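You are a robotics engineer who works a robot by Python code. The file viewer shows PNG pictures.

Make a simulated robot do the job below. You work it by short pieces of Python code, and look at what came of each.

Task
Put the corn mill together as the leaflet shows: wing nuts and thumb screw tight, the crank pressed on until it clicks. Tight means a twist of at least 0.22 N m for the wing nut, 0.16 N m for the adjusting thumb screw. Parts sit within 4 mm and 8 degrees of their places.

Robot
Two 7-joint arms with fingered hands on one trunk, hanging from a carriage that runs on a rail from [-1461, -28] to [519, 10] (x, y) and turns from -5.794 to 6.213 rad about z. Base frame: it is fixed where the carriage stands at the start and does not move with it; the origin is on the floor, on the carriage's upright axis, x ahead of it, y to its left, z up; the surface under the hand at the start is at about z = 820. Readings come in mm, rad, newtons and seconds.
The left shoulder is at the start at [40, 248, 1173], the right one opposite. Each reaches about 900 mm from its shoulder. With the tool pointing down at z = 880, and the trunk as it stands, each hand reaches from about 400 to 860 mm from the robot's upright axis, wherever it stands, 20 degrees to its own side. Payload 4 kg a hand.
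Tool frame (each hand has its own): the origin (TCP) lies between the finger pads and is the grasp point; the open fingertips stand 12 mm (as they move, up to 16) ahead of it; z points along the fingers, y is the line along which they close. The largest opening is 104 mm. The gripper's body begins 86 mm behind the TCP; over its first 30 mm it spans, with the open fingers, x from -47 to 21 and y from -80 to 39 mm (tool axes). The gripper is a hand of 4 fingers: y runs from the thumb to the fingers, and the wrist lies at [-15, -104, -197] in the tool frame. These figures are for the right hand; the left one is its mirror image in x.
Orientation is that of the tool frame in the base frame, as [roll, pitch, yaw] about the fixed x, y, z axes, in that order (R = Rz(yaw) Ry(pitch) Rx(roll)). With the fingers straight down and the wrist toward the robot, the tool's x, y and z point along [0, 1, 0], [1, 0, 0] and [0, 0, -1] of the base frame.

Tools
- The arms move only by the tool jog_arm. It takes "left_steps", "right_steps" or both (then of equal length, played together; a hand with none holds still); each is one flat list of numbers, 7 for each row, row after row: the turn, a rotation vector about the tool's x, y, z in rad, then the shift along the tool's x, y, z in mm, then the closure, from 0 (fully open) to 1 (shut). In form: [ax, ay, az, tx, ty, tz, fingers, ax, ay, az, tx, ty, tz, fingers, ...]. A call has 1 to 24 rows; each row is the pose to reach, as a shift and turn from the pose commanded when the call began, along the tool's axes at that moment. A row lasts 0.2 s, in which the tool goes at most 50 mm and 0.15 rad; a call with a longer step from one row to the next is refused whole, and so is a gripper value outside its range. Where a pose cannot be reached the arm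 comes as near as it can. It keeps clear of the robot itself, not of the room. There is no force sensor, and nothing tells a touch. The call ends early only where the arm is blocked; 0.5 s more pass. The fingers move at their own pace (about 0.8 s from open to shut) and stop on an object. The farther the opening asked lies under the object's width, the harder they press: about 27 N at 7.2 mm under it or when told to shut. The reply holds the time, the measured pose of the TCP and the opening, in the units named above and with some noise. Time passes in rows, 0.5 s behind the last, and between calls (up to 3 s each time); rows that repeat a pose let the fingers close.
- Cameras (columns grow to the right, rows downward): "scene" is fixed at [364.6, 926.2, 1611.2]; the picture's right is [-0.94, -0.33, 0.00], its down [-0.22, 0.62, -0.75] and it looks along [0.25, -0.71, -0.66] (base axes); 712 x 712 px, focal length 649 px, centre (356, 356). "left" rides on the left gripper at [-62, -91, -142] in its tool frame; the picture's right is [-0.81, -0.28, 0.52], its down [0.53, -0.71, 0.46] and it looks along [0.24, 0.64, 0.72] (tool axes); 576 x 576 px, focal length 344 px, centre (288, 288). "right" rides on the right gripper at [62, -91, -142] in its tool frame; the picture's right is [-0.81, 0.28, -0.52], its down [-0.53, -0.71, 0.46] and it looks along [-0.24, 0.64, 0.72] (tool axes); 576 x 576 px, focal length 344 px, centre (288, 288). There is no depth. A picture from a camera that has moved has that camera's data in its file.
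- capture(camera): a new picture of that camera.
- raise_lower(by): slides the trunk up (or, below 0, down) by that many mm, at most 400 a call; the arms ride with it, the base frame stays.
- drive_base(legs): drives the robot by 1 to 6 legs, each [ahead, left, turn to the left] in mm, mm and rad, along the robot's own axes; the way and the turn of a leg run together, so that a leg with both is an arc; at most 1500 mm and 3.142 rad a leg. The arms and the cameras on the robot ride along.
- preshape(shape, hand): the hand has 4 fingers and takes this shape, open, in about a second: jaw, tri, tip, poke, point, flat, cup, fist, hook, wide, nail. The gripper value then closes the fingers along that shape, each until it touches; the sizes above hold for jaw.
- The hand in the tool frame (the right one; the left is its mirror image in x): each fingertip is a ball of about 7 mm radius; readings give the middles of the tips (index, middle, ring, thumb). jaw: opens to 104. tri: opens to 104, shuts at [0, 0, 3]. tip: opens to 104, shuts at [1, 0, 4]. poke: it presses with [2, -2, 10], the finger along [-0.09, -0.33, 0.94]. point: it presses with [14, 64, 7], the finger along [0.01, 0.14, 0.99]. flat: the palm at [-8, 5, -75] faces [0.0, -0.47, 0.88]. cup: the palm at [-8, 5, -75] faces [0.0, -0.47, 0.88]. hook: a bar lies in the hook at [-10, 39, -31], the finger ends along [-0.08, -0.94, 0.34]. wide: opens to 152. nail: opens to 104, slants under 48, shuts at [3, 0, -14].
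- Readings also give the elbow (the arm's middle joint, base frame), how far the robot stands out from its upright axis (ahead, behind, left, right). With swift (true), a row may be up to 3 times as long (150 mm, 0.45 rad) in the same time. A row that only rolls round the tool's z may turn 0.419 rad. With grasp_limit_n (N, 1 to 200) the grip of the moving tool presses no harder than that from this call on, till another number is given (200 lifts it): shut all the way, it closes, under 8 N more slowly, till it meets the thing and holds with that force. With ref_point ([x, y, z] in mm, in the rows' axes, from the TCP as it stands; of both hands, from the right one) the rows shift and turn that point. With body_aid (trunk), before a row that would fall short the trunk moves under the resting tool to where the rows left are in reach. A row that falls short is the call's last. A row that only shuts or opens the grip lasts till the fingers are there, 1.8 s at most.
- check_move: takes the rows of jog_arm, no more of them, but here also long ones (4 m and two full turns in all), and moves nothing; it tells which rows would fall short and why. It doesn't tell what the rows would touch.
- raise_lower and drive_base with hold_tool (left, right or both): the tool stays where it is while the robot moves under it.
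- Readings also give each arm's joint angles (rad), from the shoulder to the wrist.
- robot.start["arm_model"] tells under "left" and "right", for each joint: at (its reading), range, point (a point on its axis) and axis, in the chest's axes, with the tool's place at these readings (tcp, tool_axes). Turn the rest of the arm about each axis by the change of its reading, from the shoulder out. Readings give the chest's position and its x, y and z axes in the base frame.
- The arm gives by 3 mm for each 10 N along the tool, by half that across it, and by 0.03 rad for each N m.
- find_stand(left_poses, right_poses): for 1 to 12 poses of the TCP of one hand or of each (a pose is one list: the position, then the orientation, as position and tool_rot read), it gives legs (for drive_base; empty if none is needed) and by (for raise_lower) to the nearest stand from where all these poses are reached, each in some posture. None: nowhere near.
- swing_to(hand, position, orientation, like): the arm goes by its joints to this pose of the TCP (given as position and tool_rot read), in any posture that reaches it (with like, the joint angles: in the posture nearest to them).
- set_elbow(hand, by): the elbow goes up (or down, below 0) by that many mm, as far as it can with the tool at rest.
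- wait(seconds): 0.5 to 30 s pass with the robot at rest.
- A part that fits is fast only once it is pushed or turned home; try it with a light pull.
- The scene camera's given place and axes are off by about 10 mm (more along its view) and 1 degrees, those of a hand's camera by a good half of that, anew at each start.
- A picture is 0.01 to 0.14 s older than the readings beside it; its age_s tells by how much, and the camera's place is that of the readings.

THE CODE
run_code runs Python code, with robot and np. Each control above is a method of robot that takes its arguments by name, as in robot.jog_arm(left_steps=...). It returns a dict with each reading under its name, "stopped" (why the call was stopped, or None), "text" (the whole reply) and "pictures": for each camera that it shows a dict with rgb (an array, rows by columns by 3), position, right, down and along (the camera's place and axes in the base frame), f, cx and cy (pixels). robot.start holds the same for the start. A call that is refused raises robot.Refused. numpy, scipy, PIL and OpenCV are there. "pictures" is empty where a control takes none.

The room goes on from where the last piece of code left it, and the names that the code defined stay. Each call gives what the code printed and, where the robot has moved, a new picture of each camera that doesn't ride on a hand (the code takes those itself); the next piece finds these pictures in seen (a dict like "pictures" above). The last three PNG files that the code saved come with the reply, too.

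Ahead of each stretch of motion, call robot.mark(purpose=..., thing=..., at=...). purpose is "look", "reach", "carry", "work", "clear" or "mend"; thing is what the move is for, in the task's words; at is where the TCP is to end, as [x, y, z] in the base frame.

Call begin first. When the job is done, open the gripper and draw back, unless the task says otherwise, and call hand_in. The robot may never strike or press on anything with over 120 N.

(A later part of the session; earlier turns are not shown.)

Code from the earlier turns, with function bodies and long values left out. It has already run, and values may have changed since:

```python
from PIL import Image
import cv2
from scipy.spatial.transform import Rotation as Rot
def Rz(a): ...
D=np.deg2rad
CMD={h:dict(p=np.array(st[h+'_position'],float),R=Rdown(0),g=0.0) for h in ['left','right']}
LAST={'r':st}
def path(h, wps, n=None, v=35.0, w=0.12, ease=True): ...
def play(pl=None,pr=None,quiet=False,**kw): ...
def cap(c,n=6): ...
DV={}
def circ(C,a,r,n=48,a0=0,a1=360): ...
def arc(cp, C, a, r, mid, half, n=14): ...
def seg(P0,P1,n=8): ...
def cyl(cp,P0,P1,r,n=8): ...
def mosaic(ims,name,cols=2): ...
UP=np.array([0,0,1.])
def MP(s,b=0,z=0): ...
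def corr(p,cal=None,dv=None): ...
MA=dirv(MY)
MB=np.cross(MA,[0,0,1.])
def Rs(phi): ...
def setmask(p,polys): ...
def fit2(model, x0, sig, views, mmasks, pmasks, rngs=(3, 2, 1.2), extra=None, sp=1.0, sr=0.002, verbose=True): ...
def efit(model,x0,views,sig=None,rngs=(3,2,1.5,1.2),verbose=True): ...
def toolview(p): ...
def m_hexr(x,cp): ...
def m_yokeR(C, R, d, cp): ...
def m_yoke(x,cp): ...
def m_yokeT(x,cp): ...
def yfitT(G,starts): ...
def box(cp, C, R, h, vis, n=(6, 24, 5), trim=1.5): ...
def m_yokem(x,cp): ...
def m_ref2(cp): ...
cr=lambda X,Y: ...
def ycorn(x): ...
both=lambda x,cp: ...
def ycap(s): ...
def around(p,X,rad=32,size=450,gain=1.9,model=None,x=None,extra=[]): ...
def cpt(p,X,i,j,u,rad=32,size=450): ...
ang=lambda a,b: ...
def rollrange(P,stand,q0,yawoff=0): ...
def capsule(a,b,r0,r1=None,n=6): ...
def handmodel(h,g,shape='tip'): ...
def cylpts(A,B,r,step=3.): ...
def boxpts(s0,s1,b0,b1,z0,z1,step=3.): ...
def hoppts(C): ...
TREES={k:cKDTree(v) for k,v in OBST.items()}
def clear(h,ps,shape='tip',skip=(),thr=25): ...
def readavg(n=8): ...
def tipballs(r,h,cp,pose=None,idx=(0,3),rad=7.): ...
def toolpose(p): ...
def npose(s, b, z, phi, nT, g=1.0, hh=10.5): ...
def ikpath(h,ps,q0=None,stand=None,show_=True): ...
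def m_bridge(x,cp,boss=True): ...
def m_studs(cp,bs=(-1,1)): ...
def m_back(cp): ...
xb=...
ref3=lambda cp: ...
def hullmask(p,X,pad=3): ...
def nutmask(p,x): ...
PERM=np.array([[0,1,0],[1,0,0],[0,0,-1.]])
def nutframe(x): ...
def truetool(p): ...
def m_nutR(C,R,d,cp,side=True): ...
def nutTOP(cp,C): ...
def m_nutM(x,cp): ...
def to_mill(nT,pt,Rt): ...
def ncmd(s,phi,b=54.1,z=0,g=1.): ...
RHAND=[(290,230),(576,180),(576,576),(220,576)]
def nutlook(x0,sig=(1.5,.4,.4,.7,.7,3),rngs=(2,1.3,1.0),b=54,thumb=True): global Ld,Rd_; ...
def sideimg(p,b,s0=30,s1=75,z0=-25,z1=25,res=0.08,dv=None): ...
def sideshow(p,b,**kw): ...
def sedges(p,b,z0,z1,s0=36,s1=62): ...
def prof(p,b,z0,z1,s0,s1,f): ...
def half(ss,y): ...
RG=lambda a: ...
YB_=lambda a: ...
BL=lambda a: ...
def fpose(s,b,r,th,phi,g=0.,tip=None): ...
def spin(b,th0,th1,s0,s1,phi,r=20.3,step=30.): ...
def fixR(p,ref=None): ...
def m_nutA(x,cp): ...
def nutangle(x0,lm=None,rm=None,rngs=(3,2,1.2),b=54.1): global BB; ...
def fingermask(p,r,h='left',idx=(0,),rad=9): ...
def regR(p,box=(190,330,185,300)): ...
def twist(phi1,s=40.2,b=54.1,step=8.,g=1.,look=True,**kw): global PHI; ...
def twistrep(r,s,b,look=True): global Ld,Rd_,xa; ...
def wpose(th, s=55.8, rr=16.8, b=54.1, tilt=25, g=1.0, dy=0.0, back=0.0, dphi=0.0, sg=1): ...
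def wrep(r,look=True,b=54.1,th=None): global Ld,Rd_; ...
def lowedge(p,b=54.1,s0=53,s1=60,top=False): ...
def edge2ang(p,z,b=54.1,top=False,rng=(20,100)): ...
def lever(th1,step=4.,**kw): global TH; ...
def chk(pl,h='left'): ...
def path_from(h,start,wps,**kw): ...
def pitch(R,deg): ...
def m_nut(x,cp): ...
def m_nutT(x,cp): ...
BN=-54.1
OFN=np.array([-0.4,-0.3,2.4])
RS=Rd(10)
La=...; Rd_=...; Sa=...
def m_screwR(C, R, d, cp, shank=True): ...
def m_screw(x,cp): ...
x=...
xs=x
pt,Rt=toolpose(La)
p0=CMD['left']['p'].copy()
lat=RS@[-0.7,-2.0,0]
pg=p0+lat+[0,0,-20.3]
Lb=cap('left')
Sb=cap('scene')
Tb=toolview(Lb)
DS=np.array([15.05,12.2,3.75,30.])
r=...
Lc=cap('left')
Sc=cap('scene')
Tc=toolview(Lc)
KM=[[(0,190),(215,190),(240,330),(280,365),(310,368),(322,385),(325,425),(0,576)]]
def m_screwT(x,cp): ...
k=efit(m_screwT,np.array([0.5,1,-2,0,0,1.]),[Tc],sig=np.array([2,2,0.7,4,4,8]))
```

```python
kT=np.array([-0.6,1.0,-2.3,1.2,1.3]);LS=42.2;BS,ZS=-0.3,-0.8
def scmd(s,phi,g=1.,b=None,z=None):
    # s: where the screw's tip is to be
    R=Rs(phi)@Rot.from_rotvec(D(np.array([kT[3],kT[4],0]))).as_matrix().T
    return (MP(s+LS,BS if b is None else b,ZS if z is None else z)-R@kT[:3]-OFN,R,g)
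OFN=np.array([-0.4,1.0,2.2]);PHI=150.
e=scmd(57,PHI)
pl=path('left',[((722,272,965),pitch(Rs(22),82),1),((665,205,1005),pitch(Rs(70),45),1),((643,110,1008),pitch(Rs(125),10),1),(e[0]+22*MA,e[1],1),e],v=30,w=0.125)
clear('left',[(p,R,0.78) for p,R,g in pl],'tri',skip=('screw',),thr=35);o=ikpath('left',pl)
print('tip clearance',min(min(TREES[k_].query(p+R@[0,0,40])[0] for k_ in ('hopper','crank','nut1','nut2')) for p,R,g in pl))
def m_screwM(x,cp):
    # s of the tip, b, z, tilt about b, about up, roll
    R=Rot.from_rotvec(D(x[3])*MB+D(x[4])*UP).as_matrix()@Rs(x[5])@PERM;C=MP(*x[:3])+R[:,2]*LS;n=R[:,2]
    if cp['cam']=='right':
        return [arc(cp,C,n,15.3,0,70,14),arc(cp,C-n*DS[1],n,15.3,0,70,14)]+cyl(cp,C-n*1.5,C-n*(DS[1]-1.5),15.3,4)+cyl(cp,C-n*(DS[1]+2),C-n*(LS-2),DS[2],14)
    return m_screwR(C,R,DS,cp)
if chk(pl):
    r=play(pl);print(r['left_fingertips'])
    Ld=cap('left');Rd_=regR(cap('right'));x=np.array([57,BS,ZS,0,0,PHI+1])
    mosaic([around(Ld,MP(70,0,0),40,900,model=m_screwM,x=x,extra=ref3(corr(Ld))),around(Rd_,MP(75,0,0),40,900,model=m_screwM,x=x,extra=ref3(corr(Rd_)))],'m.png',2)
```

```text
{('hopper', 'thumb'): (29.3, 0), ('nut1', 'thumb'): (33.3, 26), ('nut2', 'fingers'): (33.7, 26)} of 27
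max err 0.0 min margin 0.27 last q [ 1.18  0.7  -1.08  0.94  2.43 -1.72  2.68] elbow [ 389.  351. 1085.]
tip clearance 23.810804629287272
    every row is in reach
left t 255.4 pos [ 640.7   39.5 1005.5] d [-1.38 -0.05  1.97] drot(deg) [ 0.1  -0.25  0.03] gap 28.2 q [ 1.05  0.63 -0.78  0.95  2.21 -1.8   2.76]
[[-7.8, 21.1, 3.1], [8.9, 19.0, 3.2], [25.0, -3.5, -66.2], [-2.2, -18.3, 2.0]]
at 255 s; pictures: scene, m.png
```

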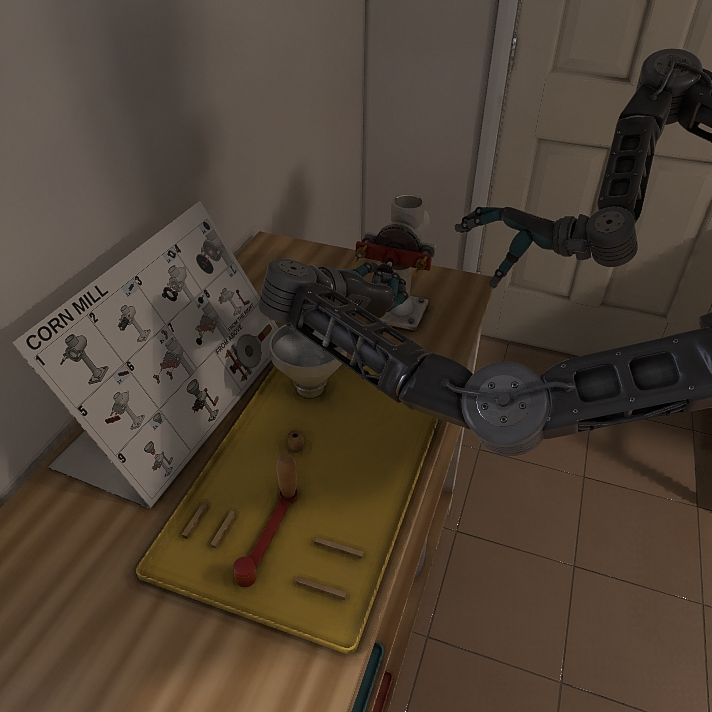

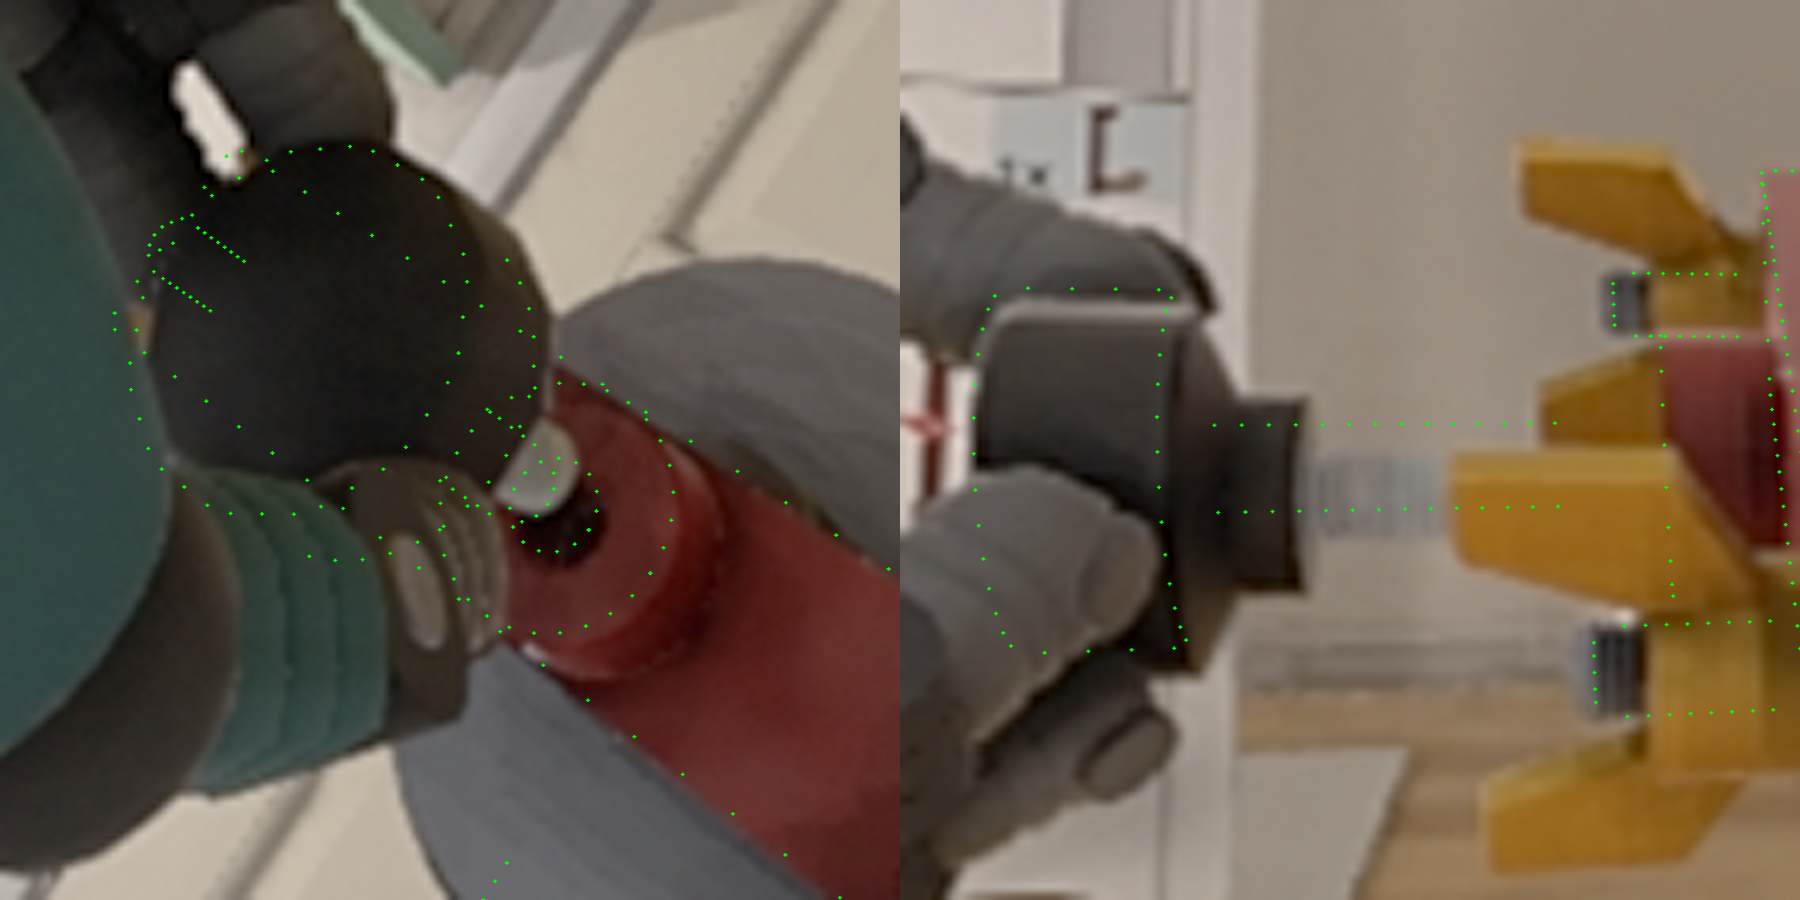

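```python
def m_screwM(x,cp):
    # s of the tip, b, z, tilt about b, about up, length
    R=Rot.from_rotvec(D(x[3])*MB+D(x[4])*UP).as_matrix();n=R@MA;T=MP(*x[:3]);L=x[5];C=T+n*L
    if cp['cam']=='right':
        return [arc(cp,C,n,13,0,60,10),arc(cp,C-n*27.6,n,8.2,0,75,12)]+cyl(cp,C-n*4,C-n*15,15.2,5)+cyl(cp,C-n*23,C-n*27,8.2,4)+cyl(cp,C-n*29,T+n*2,3.6,10)
    return [arc(cp,C-n*1.5,n,15.0,180,80,20),arc(cp,C-n*16.5,n,15.2,0,70,20),arc(cp,T+n*0.4,n,3.5,0,85,12)]
def wingmask(p,b,th): return nutmask(p,[40.1,b,0,0,0,th])
def screwmask(p,x):
    R=Rot.from_rotvec(D(x[3])*MB+D(x[4])*UP).as_matrix();n=R@MA;T=MP(*x[:3]);C=T+n*x[5]
    return [hullmask(p,np.r_[circ(C,n,15.5,24)[0],circ(C-n*17,n,15.5,24)[0]],1.5),hullmask(p,np.r_[circ(T,n,4,12)[0],circ(C-n*17,n,4,12)[0]],1.5)]
KM=[[(0,190),(215,190),(240,330),(280,368),(310,370),(321,385),(323,425),(0,576)]]
def screwlook(x0,sig=(2,2,2,3,3,.7),rngs=(3,2,1.3,1.0),new=True):
    global Ld,Rd_
    if new: Ld=cap('left');Rd_=regR(cap('right'))
    x0=np.array(x0,float);r=LAST['r'];nm=wingmask(Rd_,BN,66)
    x=fit2(m_screwM,x0,sig,[Ld,Rd_],[KM+screwmask(Ld,x0)+wingmask(Ld,BN,66)+wingmask(Ld,54.1,60),nm+wingmask(Rd_,54.1,60)+[RHAND]],[KM,nm+fingermask(Rd_,r,idx=(0,1,3))],extra=lambda cp:m_bridge(xb,cp)+m_back(cp),rngs=rngs)
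    pt,Rt=truetool(Ld);R=Rot.from_rotvec(D(x[3])*MB+D(x[4])*UP).as_matrix();n=R@MA;nt=Rt.T@n
    print('top in tool',Rt.T@(MP(*x[:3])+n*x[5]-pt),'tilt',np.rad2deg([nt[1],-nt[0]]),'tool-CMD',pt-CMD['left']['p'])
    mosaic([around(Ld,MP(x[0]+12,0,0),36,900,model=m_screwM,x=x,extra=m_bridge(xb,corr(Ld))),around(Rd_,MP(x[0]+16,0,0),36,900,model=m_screwM,x=x,extra=m_bridge(xb,corr(Rd_)))],'m.png',2)
    return x
x=screwlook([57,-0.3,-3,1,0,42.2],new=False,rngs=(4,3,2,1.3,1.0))
```

```text
dv left [ 3.89 -0.98 -0.38] [-0.52 -0.15  1.44]
  dv right [ 1.19 -0.64  1.08] [-0.35 -0.45 -1.08]
fit [56.94 -0.25 -3.36  1.56  5.52 42.2 ] 
 sd [0.68 0.44 0.16 0.36 0.69 0.53]
top in tool [ 0.6   3.43 -2.27] tilt [ 5.16 -2.58] tool-CMD [-1.71  0.72  0.97]
at 255 s; pictures: m.png
```

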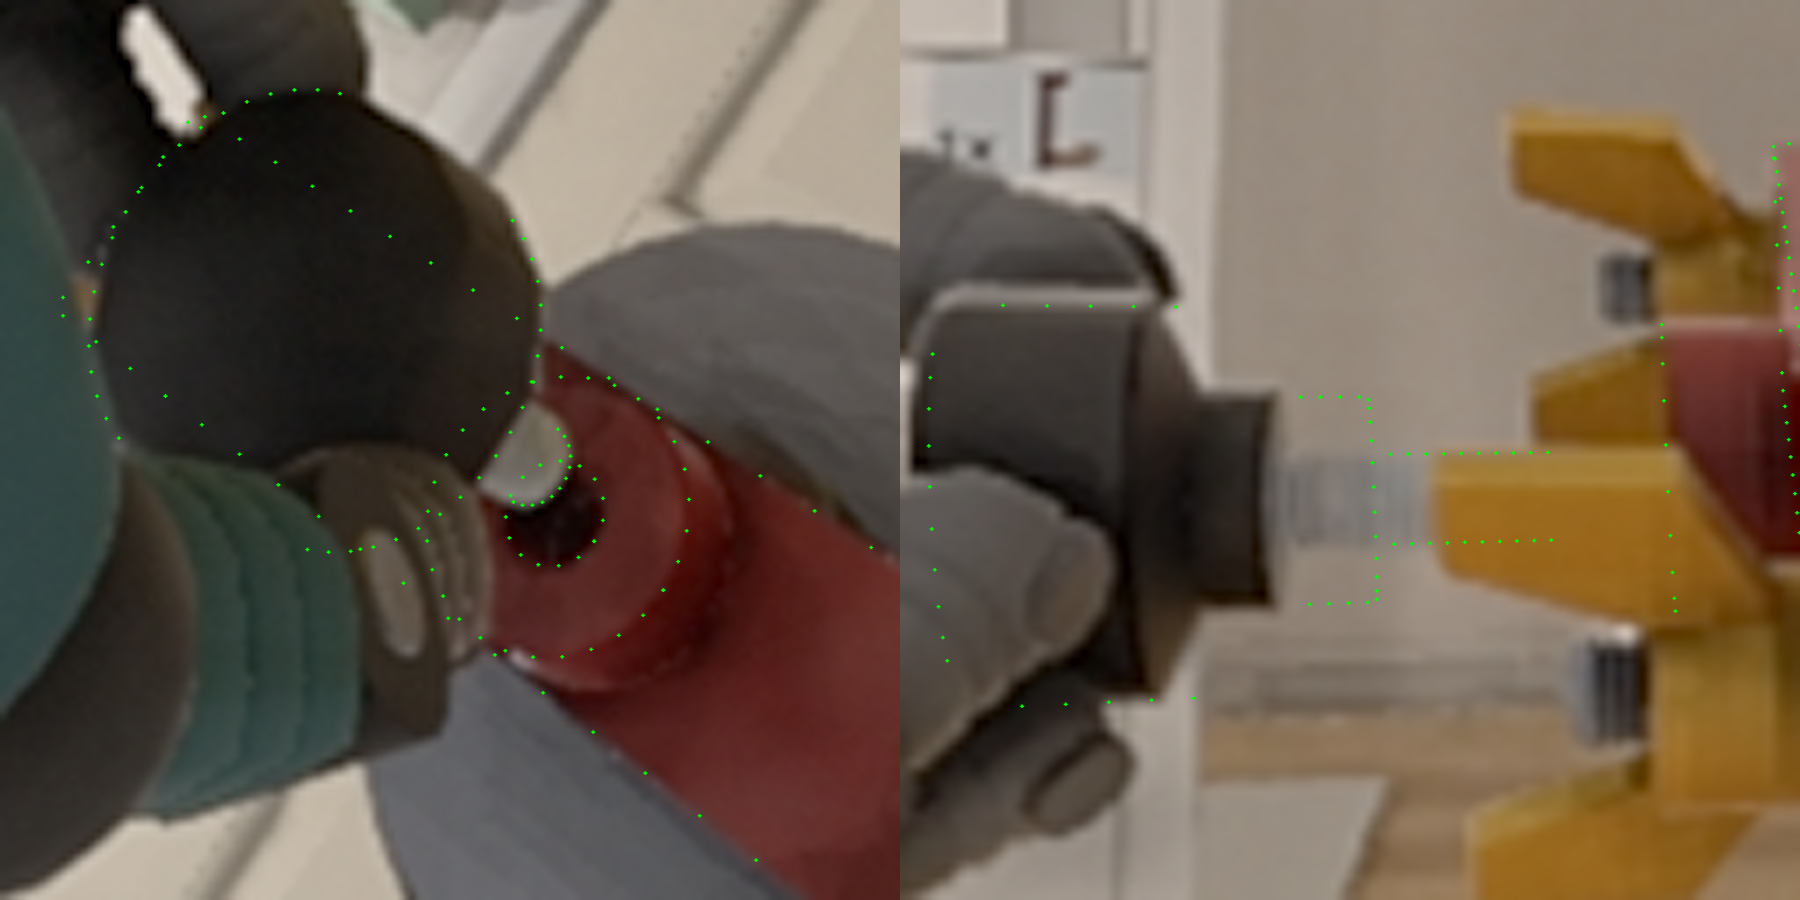

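```python
a=sideshow(Rd_,0,s0=42,s1=112,z0=-25,z1=25,res=0.06,dv=DV[id(Rd_)]);Image.fromarray(a).save('m2.png')
def m_screwM(x,cp):
    R=Rot.from_rotvec(D(x[3])*MB+D(x[4])*UP).as_matrix();n=R@MA;T=MP(*x[:3]);L=x[5];C=T+n*L
    if cp['cam']=='right':
        return [arc(cp,C,n,13,0,60,10),arc(cp,C-n*21.8,n,7.9,0,75,12)]+cyl(cp,C-n*4,C-n*12,15.3,5)+cyl(cp,C-n*18,C-n*21,7.9,4)+cyl(cp,C-n*23,T+n*2,3.5,10)
    return [arc(cp,C-n*1.5,n,15.0,180,80,20),arc(cp,C-n*13.6,n,15.3,0,70,20),arc(cp,T+n*0.4,n,3.5,0,85,12)]
x=screwlook([57.5,-0.3,-3,1,1,42.6],new=False,rngs=(3,2,1.3,1.0))
```

```text
dv left [ 3.28 -1.06  0.36] [-0.34 -0.2   1.77]
  dv right [ 1.33 -0.83  1.44] [-0.31 -0.41 -1.09]
fit [56.51 -0.67 -3.66  1.43  1.36 43.6 ] 
 sd [0.63 0.39 0.16 0.32 0.56 0.54]
top in tool [-1.05  1.27 -3.74] tilt [ 1.62 -0.4 ] tool-CMD [-1.79  0.4   0.9 ]
at 255 s; pictures: m2.png, m.png
```

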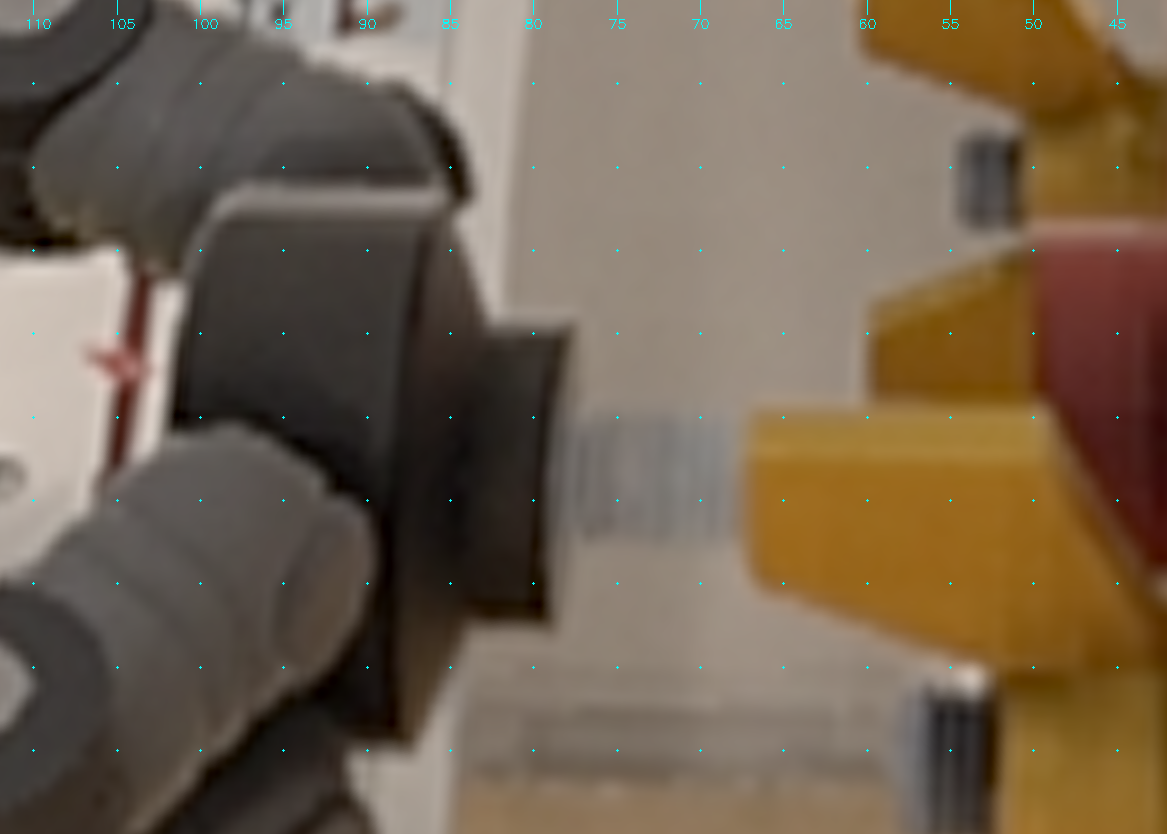

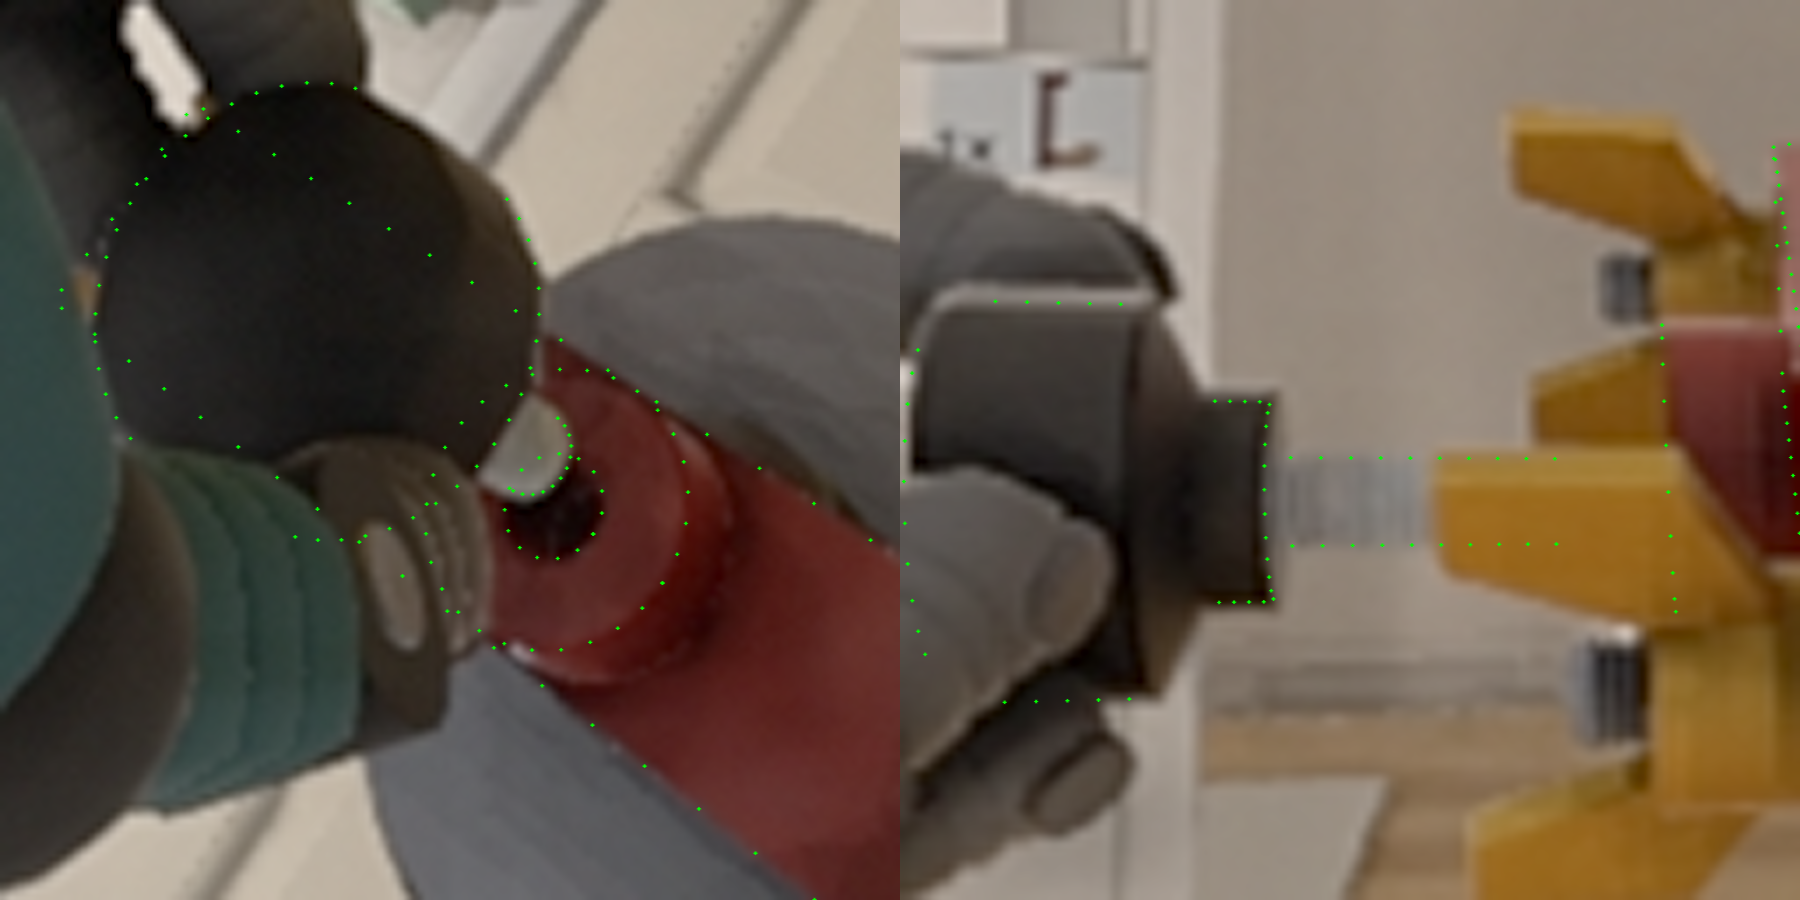

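```python
kT=np.array([-1.0,1.3,-3.5,1.5,-0.2]);LS=43.4;OFN=np.array([-1.5,0.4,1.2])
e=scmd(51.8,PHI);print(e[0]-CMD['left']['p'])
r=play(path('left',[e],n=4))
x=screwlook([51.8,BS,ZS,0,0,43.4],sig=(2,2,2,3,3,.4))
```

```text
[ 1.18 -4.6   1.53]
left t 256.6 pos [ 642.3   35.9 1007.3] d [-0.96  0.94  2.24] drot(deg) [-0.23 -0.24  0.3 ] gap 28.0 q [ 1.06  0.61 -0.77  0.92  2.22 -1.81  2.74]
  dv left [ 1.57  0.51 -0.79] [-0.61 -0.14  0.92]
  dv right [ 1.15 -1.5   1.21] [-0.06 -0.37 -0.97]
fit [51.64 -0.28 -0.05 -0.19  0.55 43.6 ] 
 sd [0.42 0.3  0.14 0.28 0.42 0.35]
top in tool [-0.9   1.06 -3.92] tilt [ 1.75 -0.28] tool-CMD [-2.05  0.02  1.61]
at 257 s; pictures: scene, m.png
```

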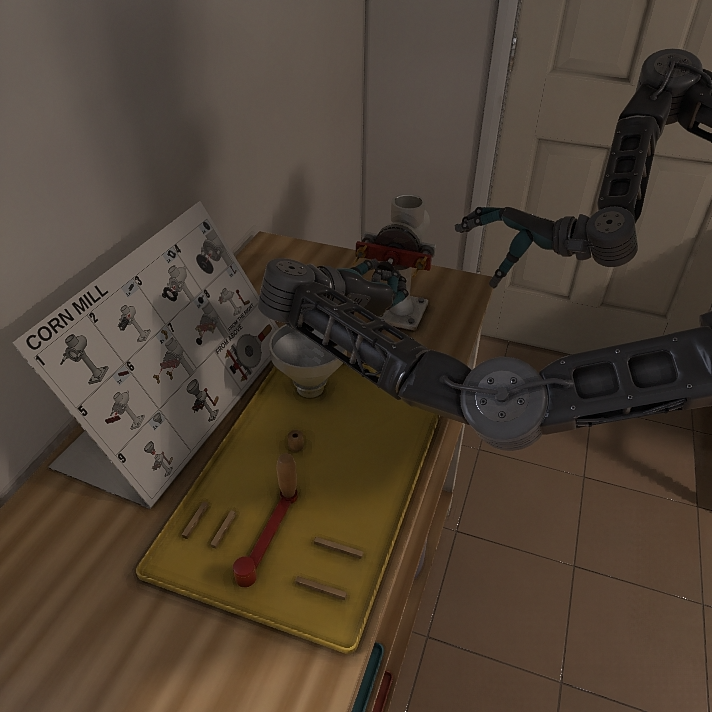

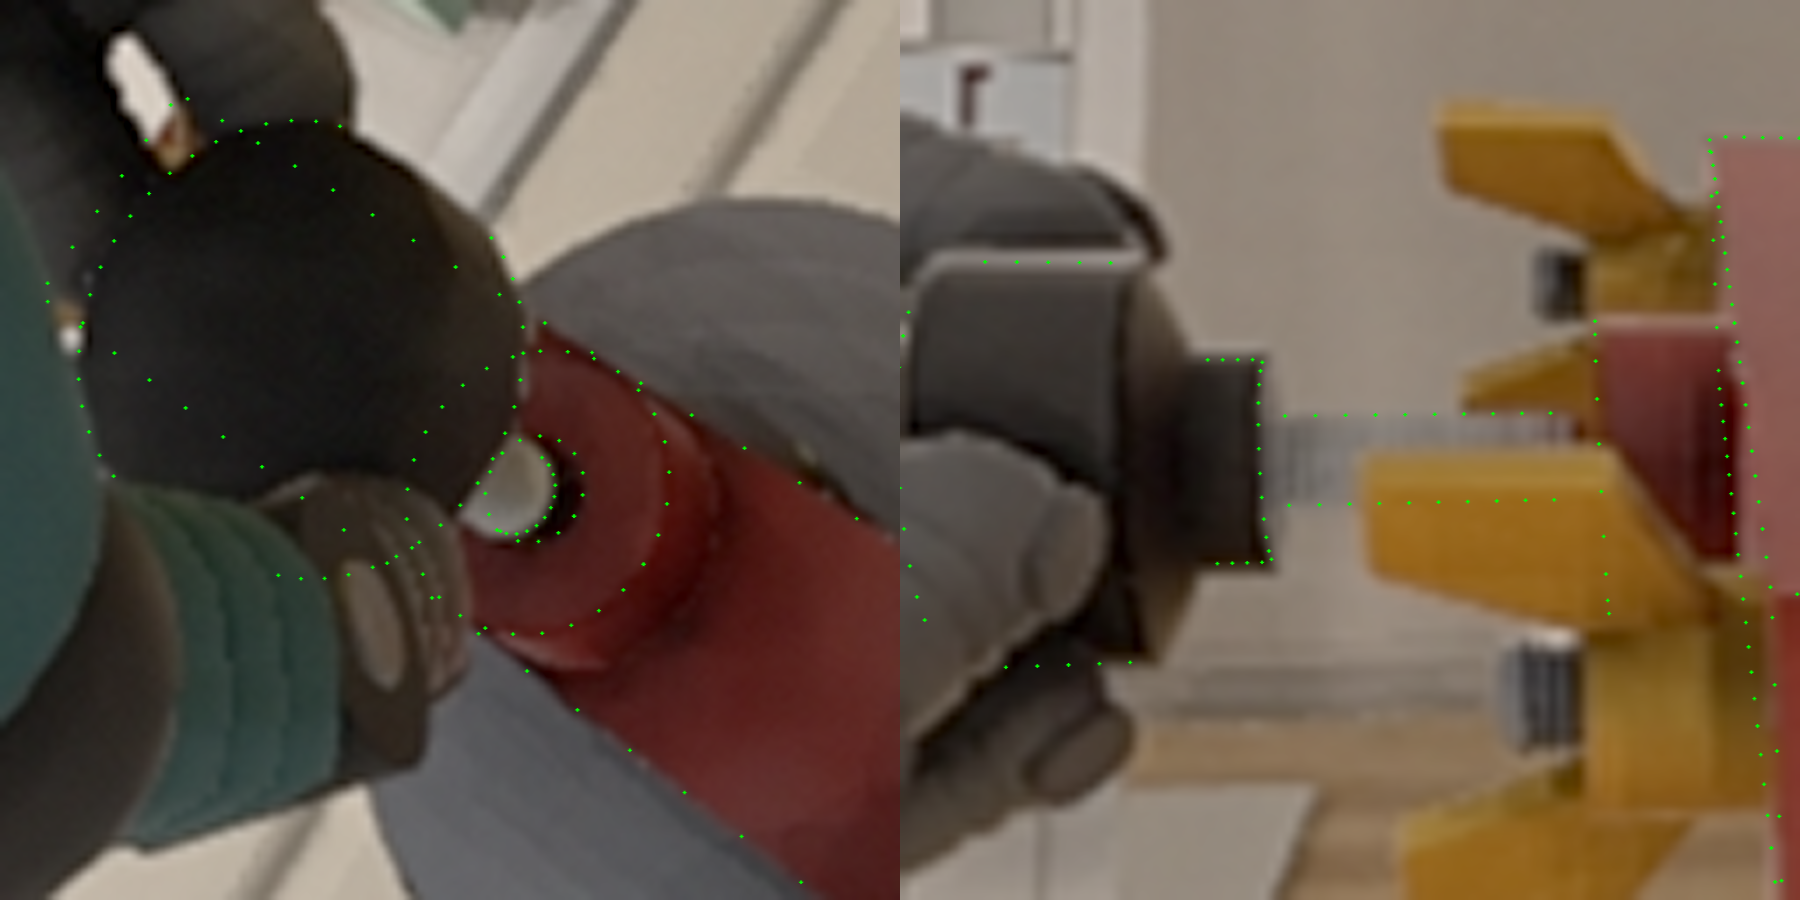

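```python
OFN=np.array([-1.5,0.3,1.6])
robot.mark(purpose='work',thing='thumb screw',at=[float(v) for v in MP(69,0,0)])
r=play([scmd(s,PHI) for s in (51,49.5,47,44,42)])
def neck(p):
    a,ss,zs=sideimg(p,-4,49,85,3.5,6.5,0.05);y=a.mean(2).mean(0);g=np.gradient(cv2.GaussianBlur(y[None],(0,0),8)[0]);return round(float(ss[np.argmax(g)]),2)
Rd_=regR(cap('right'));Ld=cap('left');print(neck(Rd_))
mosaic([sideshow(Rd_,0,s0=42,s1=100),around(toolview(Ld),[0,0,12],36,625)],'m.png',2)
```

```text
left t 258.1 pos [ 642.3   25.4 1006.4] d [-1.14  0.14  1.74] drot(deg) [-0.23 -0.24  0.3 ] gap 28.0 q [ 1.07  0.59 -0.78  0.91  2.21 -1.8   2.74]
63.55
at 258 s; pictures: scene, m.png
```

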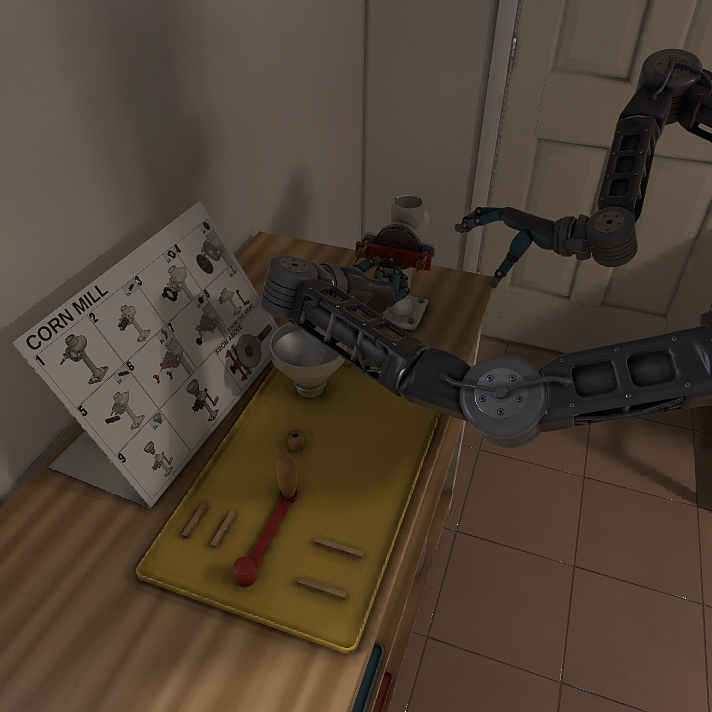

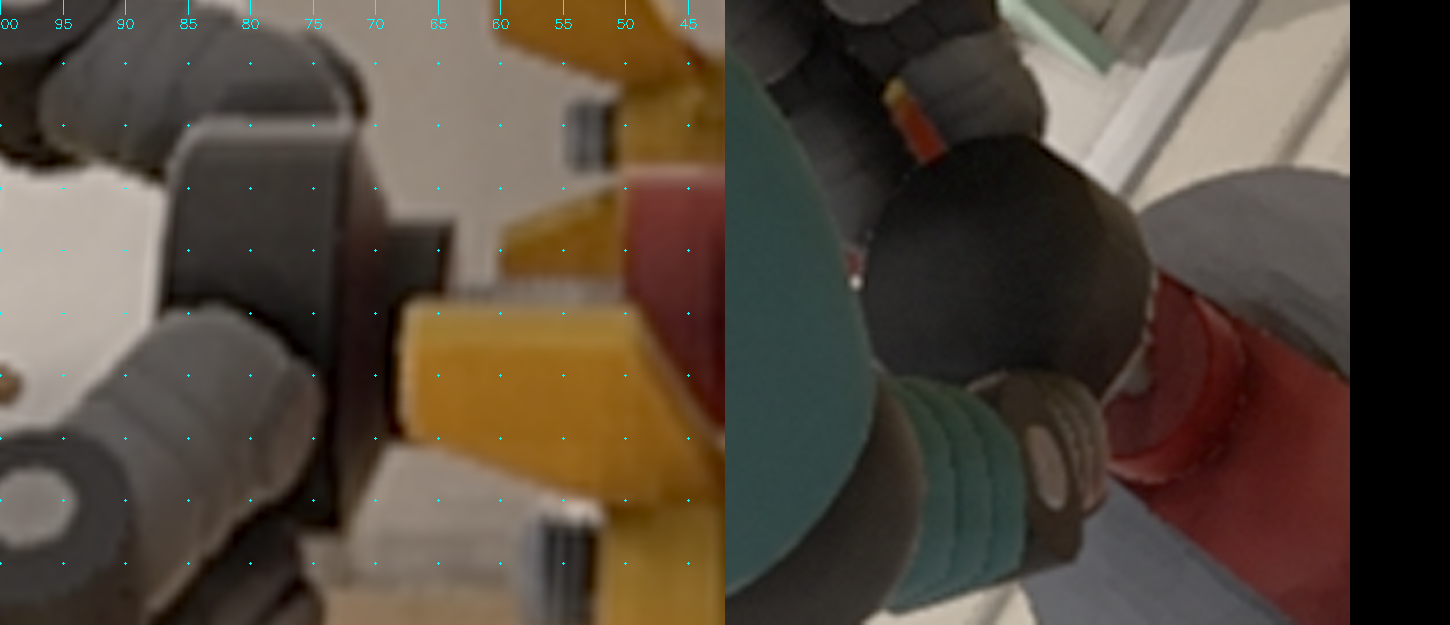

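```python
r=play([scmd(s,PHI) for s in (40,37,34,32,31)]);print(r['left_fingertips'])
Rd_=regR(cap('right'));Ld=cap('left');print(neck(Rd_));RK0=Rd_
mosaic([sideshow(Rd_,0,s0=42,s1=100),around(toolview(Ld),[0,0,12],36,625)],'m.png',2)
```

```text
left t 259.4 pos [ 643.4   17.9 1006.4] d [-0.24  3.64  1.74] drot(deg) [-0.02 -0.24  0.36] gap 28.2 q [ 1.07  0.57 -0.78  0.9   2.2  -1.79  2.75]
[[-8.0, 21.2, 4.2], [8.9, 19.0, 3.2], [25.0, -3.5, -66.2], [-1.0, -18.7, 2.2]]
55.6
at 259 s; pictures: scene, m.png
```

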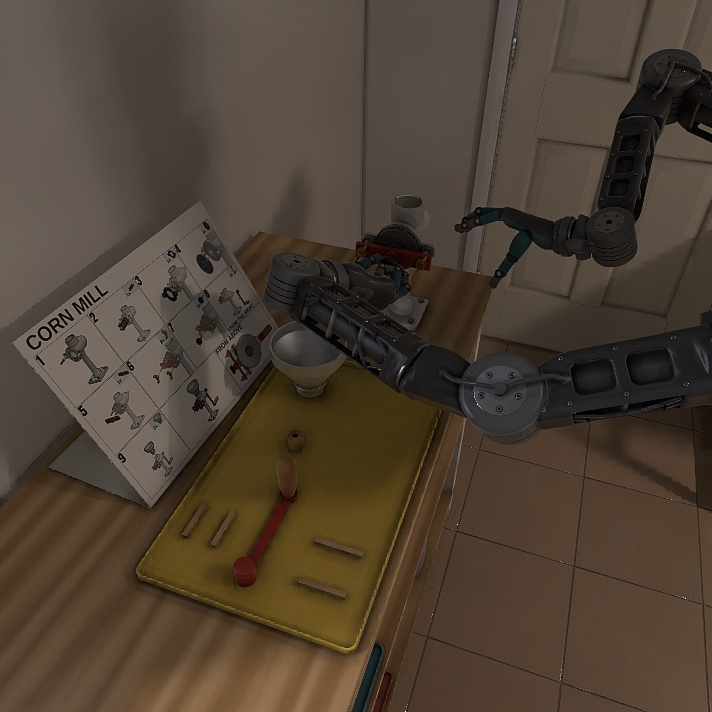

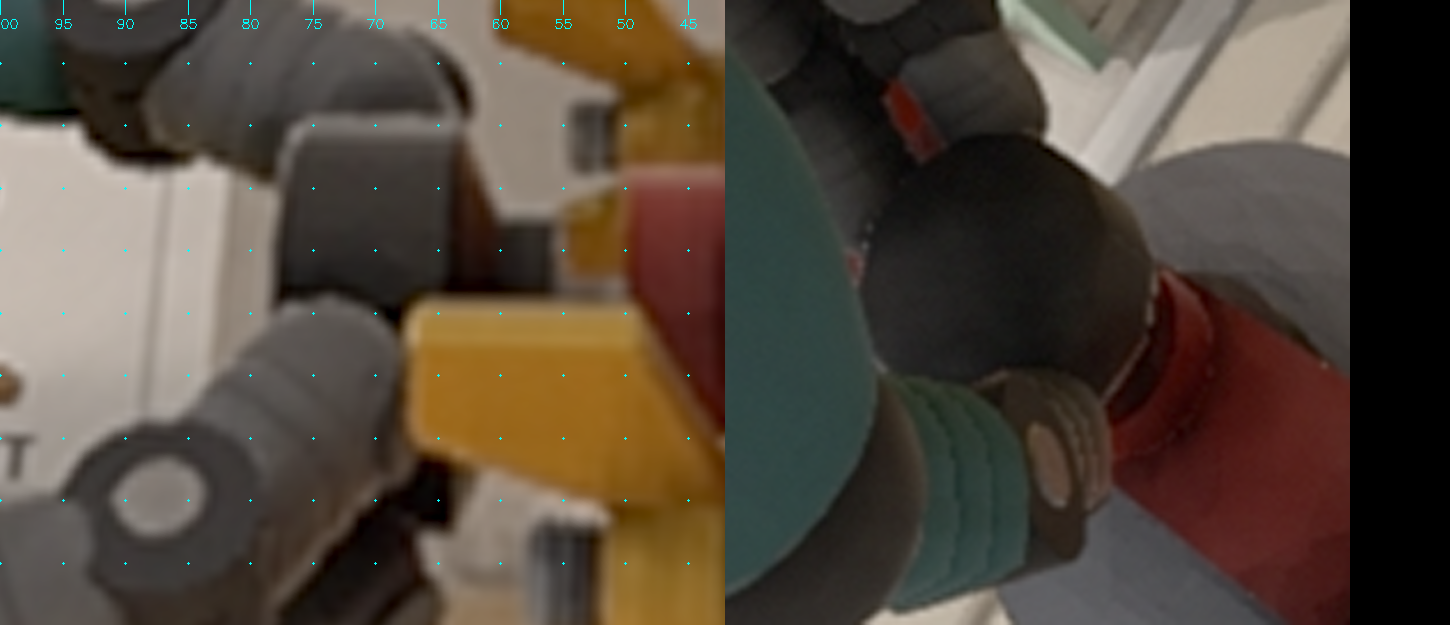

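```python
pl=[]
for f in np.r_[146,np.linspace(138,-40,22),-45]:
    OFN=np.array([np.interp(f,[0,150],[-0.2,-1.3]),0.3,1.7]);pl.append(scmd(np.interp(f,[-45,150],[30.8,31]),f))
clear('left',[(p,R,0.78) for p,R,g in pl],'tri',skip=('screw',),thr=30)
if chk(pl):
    r=play(pl,grasp_limit_n=14);print(r['left_fingertips']);PHI=-45.
    Rd_=regR(cap('right'));Ld=cap('left');print(neck(Rd_))
    mosaic([sideshow(Rd_,0,s0=42,s1=100),around(toolview(Ld),[0,0,12],36,625)],'m.png',2)
```

```text
{('mill', 'fingers'): (11.7, 23), ('mill', 'thumb'): (12.0, 7), ('nut1', 'fingers'): (17.9, 23), ('nut1', 'thumb'): (18.5, 0), ('nut2', 'thumb'): (18.8, 19), ('nut2', 'fingers'): (19.4, 1), ('hopper', 'palm'): (24.0, 23), ('hopper', 'wrist'): (27.8, 23)} of 24
    left hand would fall short: row 22, 23, 24 (row 22: joint 5, 7 at its end (1 is at the shoulder); short by 1.0 mm and 2.513 rad; another posture of the arm reaches the last pose; with body_aid the robot looks for a place from which the rows are in reach)
at 259 s; pictures: scene
```

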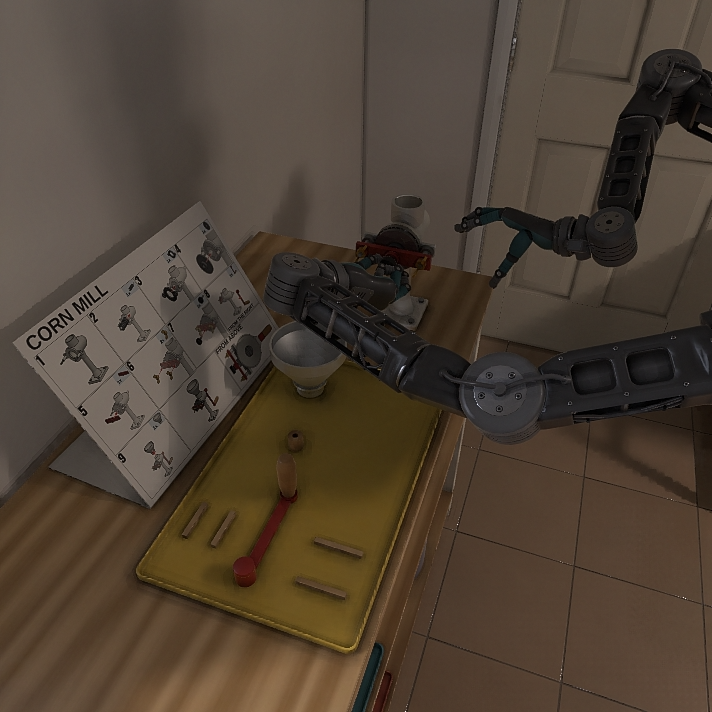

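```python
def rows(h,ps):
    c=CMD[h];out=[];prev=np.zeros(3)
    for p,R,g in ps:
        rv=Rot.from_matrix(c['R'].T@R).as_rotvec();n=np.linalg.norm(rv)
        if n>1e-6:
            alt=rv*(1-2*np.pi/n)
            if np.linalg.norm(alt-prev)<np.linalg.norm(rv-prev): rv=alt
        prev=rv;rv=np.where(np.abs(rv)<1e-9,0,rv);t=c['R'].T@(p-c['p']);t=np.where(np.abs(t)<1e-7,0,t)
        out+=list(rv)+list(t)+[float(np.clip(g,0,1))]
    return [float(x) for x in out]
print(np.array(rows('left',pl)).reshape(-1,7)[-4:])
if chk(pl):
    r=play(pl,grasp_limit_n=14);print(r['left_fingertips']);PHI=-45.
    Rd_=regR(cap('right'));Ld=cap('left');print(neck(Rd_))
    mosaic([sideshow(Rd_,0,s0=42,s1=100),around(toolview(Ld),[0,0,12],36,625)],'m.png',2)
```

```text
[[-0.01 -0.08  3.02 -1.31  3.7   0.25  1.  ]
 [-0.01 -0.08  3.17 -1.49  3.56  0.25  1.  ]
 [-0.01 -0.09  3.31 -1.66  3.39  0.25  1.  ]
 [-0.01 -0.09  3.4  -1.74  3.28  0.26  1.  ]]
    every row is in reach
left t 264.7 pos [ 643.6   16.7 1001.2] d [ 1.94  2.65 -0.31] drot(deg) [ 0.2  -0.02  0.43] gap 26.5 q [ 0.7   0.9  -1.05  1.5   0.71  0.74  1.3 ]
[[-8.4, 20.1, 3.5], [8.9, 19.0, 3.2], [25.0, -3.5, -66.2], [-1.0, -18.7, 2.2]]
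54.95
at 265 s; pictures: scene, m.png
```

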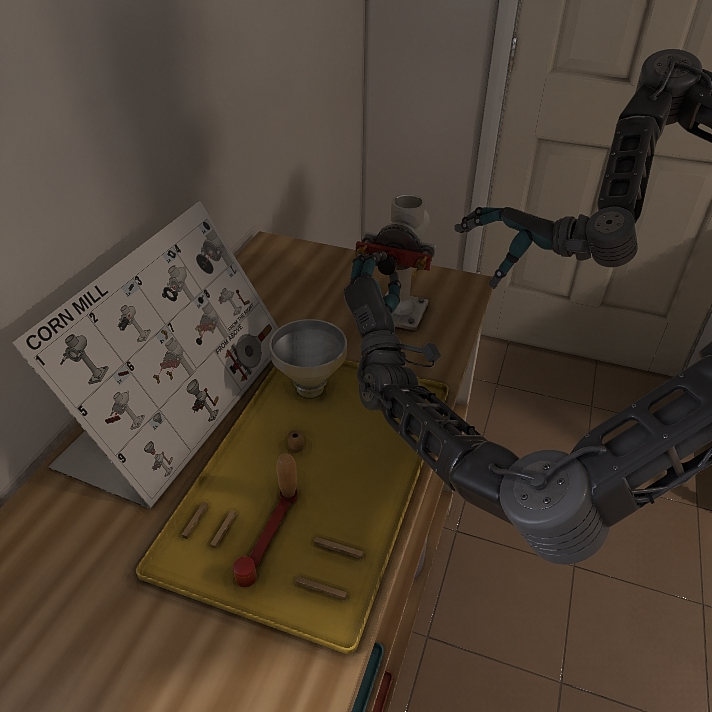

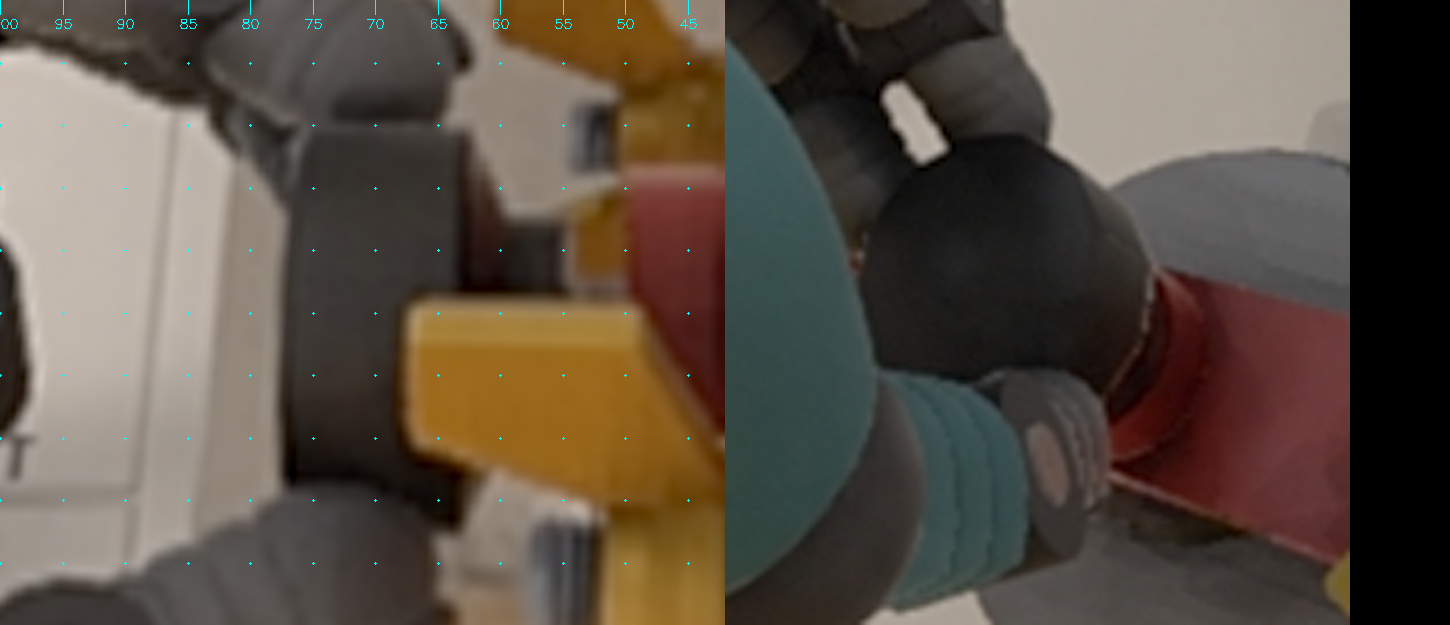

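```python
OFK=np.array([0.0,0.3,1.2]);NECK=54.95;F0,F1=155.,-48.
def kpose(phi,g,neck_=None):
    return (MP((NECK if neck_ is None else neck_)+21.8-2.9,BS,ZS)-OFK,Rs(phi),g)
def ramp(a,b,step=18.):
    n=int(np.ceil(abs(b-a)/step))+1;sp=np.minimum(1,np.minimum(np.arange(n)+1,n-np.arange(n))/2.);return a+(b-a)*np.cumsum(sp)/sp.sum()
def windback(f0=None,nk=None):
    global PHI
    f0=F0 if f0 is None else f0;fs=ramp(PHI,f0)
    pl=[kpose(PHI,0.55,nk)]+[kpose(f,0.55 if i<len(fs)-2 else 0.66,nk) for i,f in enumerate(fs)];PHI=f0
    return pl
def stroke(f1=None,nk=None,hold=3):
    global PHI
    f1=F1 if f1 is None else f1;pl=[kpose(PHI,1.,nk)]*hold+[kpose(f,1.,nk) for f in ramp(PHI,f1)];PHI=f1
    return pl
pl=windback(nk=NECK-0.3);clear('left',pl,'tri',skip=('screw',),thr=25)
if chk(pl):
    r=play(pl);print(r['left_fingertips'])
    Rd_=regR(cap('right',4));Ld=cap('left',4);print(neck(Rd_));Tb=toolview(Ld);setmask(Tb,KM)
    k=efit(m_screwT,np.array([0,0,-2,0,0,0.]),[Tb],sig=np.array([2,2,0.3,.3,.3,8]))
    mosaic([sideshow(Rd_,0,s0=42,s1=100),around(Tb,[0,0,12],36,625,model=m_screwT,x=k)],'m.png',2)
else: PHI=-45.
```

```text
{('nut1', 'fingers'): (8.5, 1), ('nut2', 'thumb'): (10.8, 2), ('nut2', 'fingers'): (12.1, 11), ('nut1', 'thumb'): (15.0, 13), ('mill', 'fingers'): (15.7, 2), ('mill', 'thumb'): (16.9, 3), ('hopper', 'palm'): (23.6, 0)} of 14
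    every row is in reach
left t 267.9 pos [ 640.6   17.3 1006.2] d [-0.95  0.37  2.62] drot(deg) [ 0.11 -0.37  0.09] gap 36.1 q [ 1.25  0.68 -1.24  0.91  2.6  -1.68  2.69]
[[-8.6, 23.6, 3.8], [8.7, 25.3, 3.0], [25.0, -6.8, -56.5], [-1.0, -23.2, 1.6]]
55.3
fit [-1.11 -0.52 -2.05 -0.24  0.27 -0.42] 
 sd [0.12 0.21 0.28 0.2  0.2  2.18]
at 268 s; pictures: scene, m.png
```

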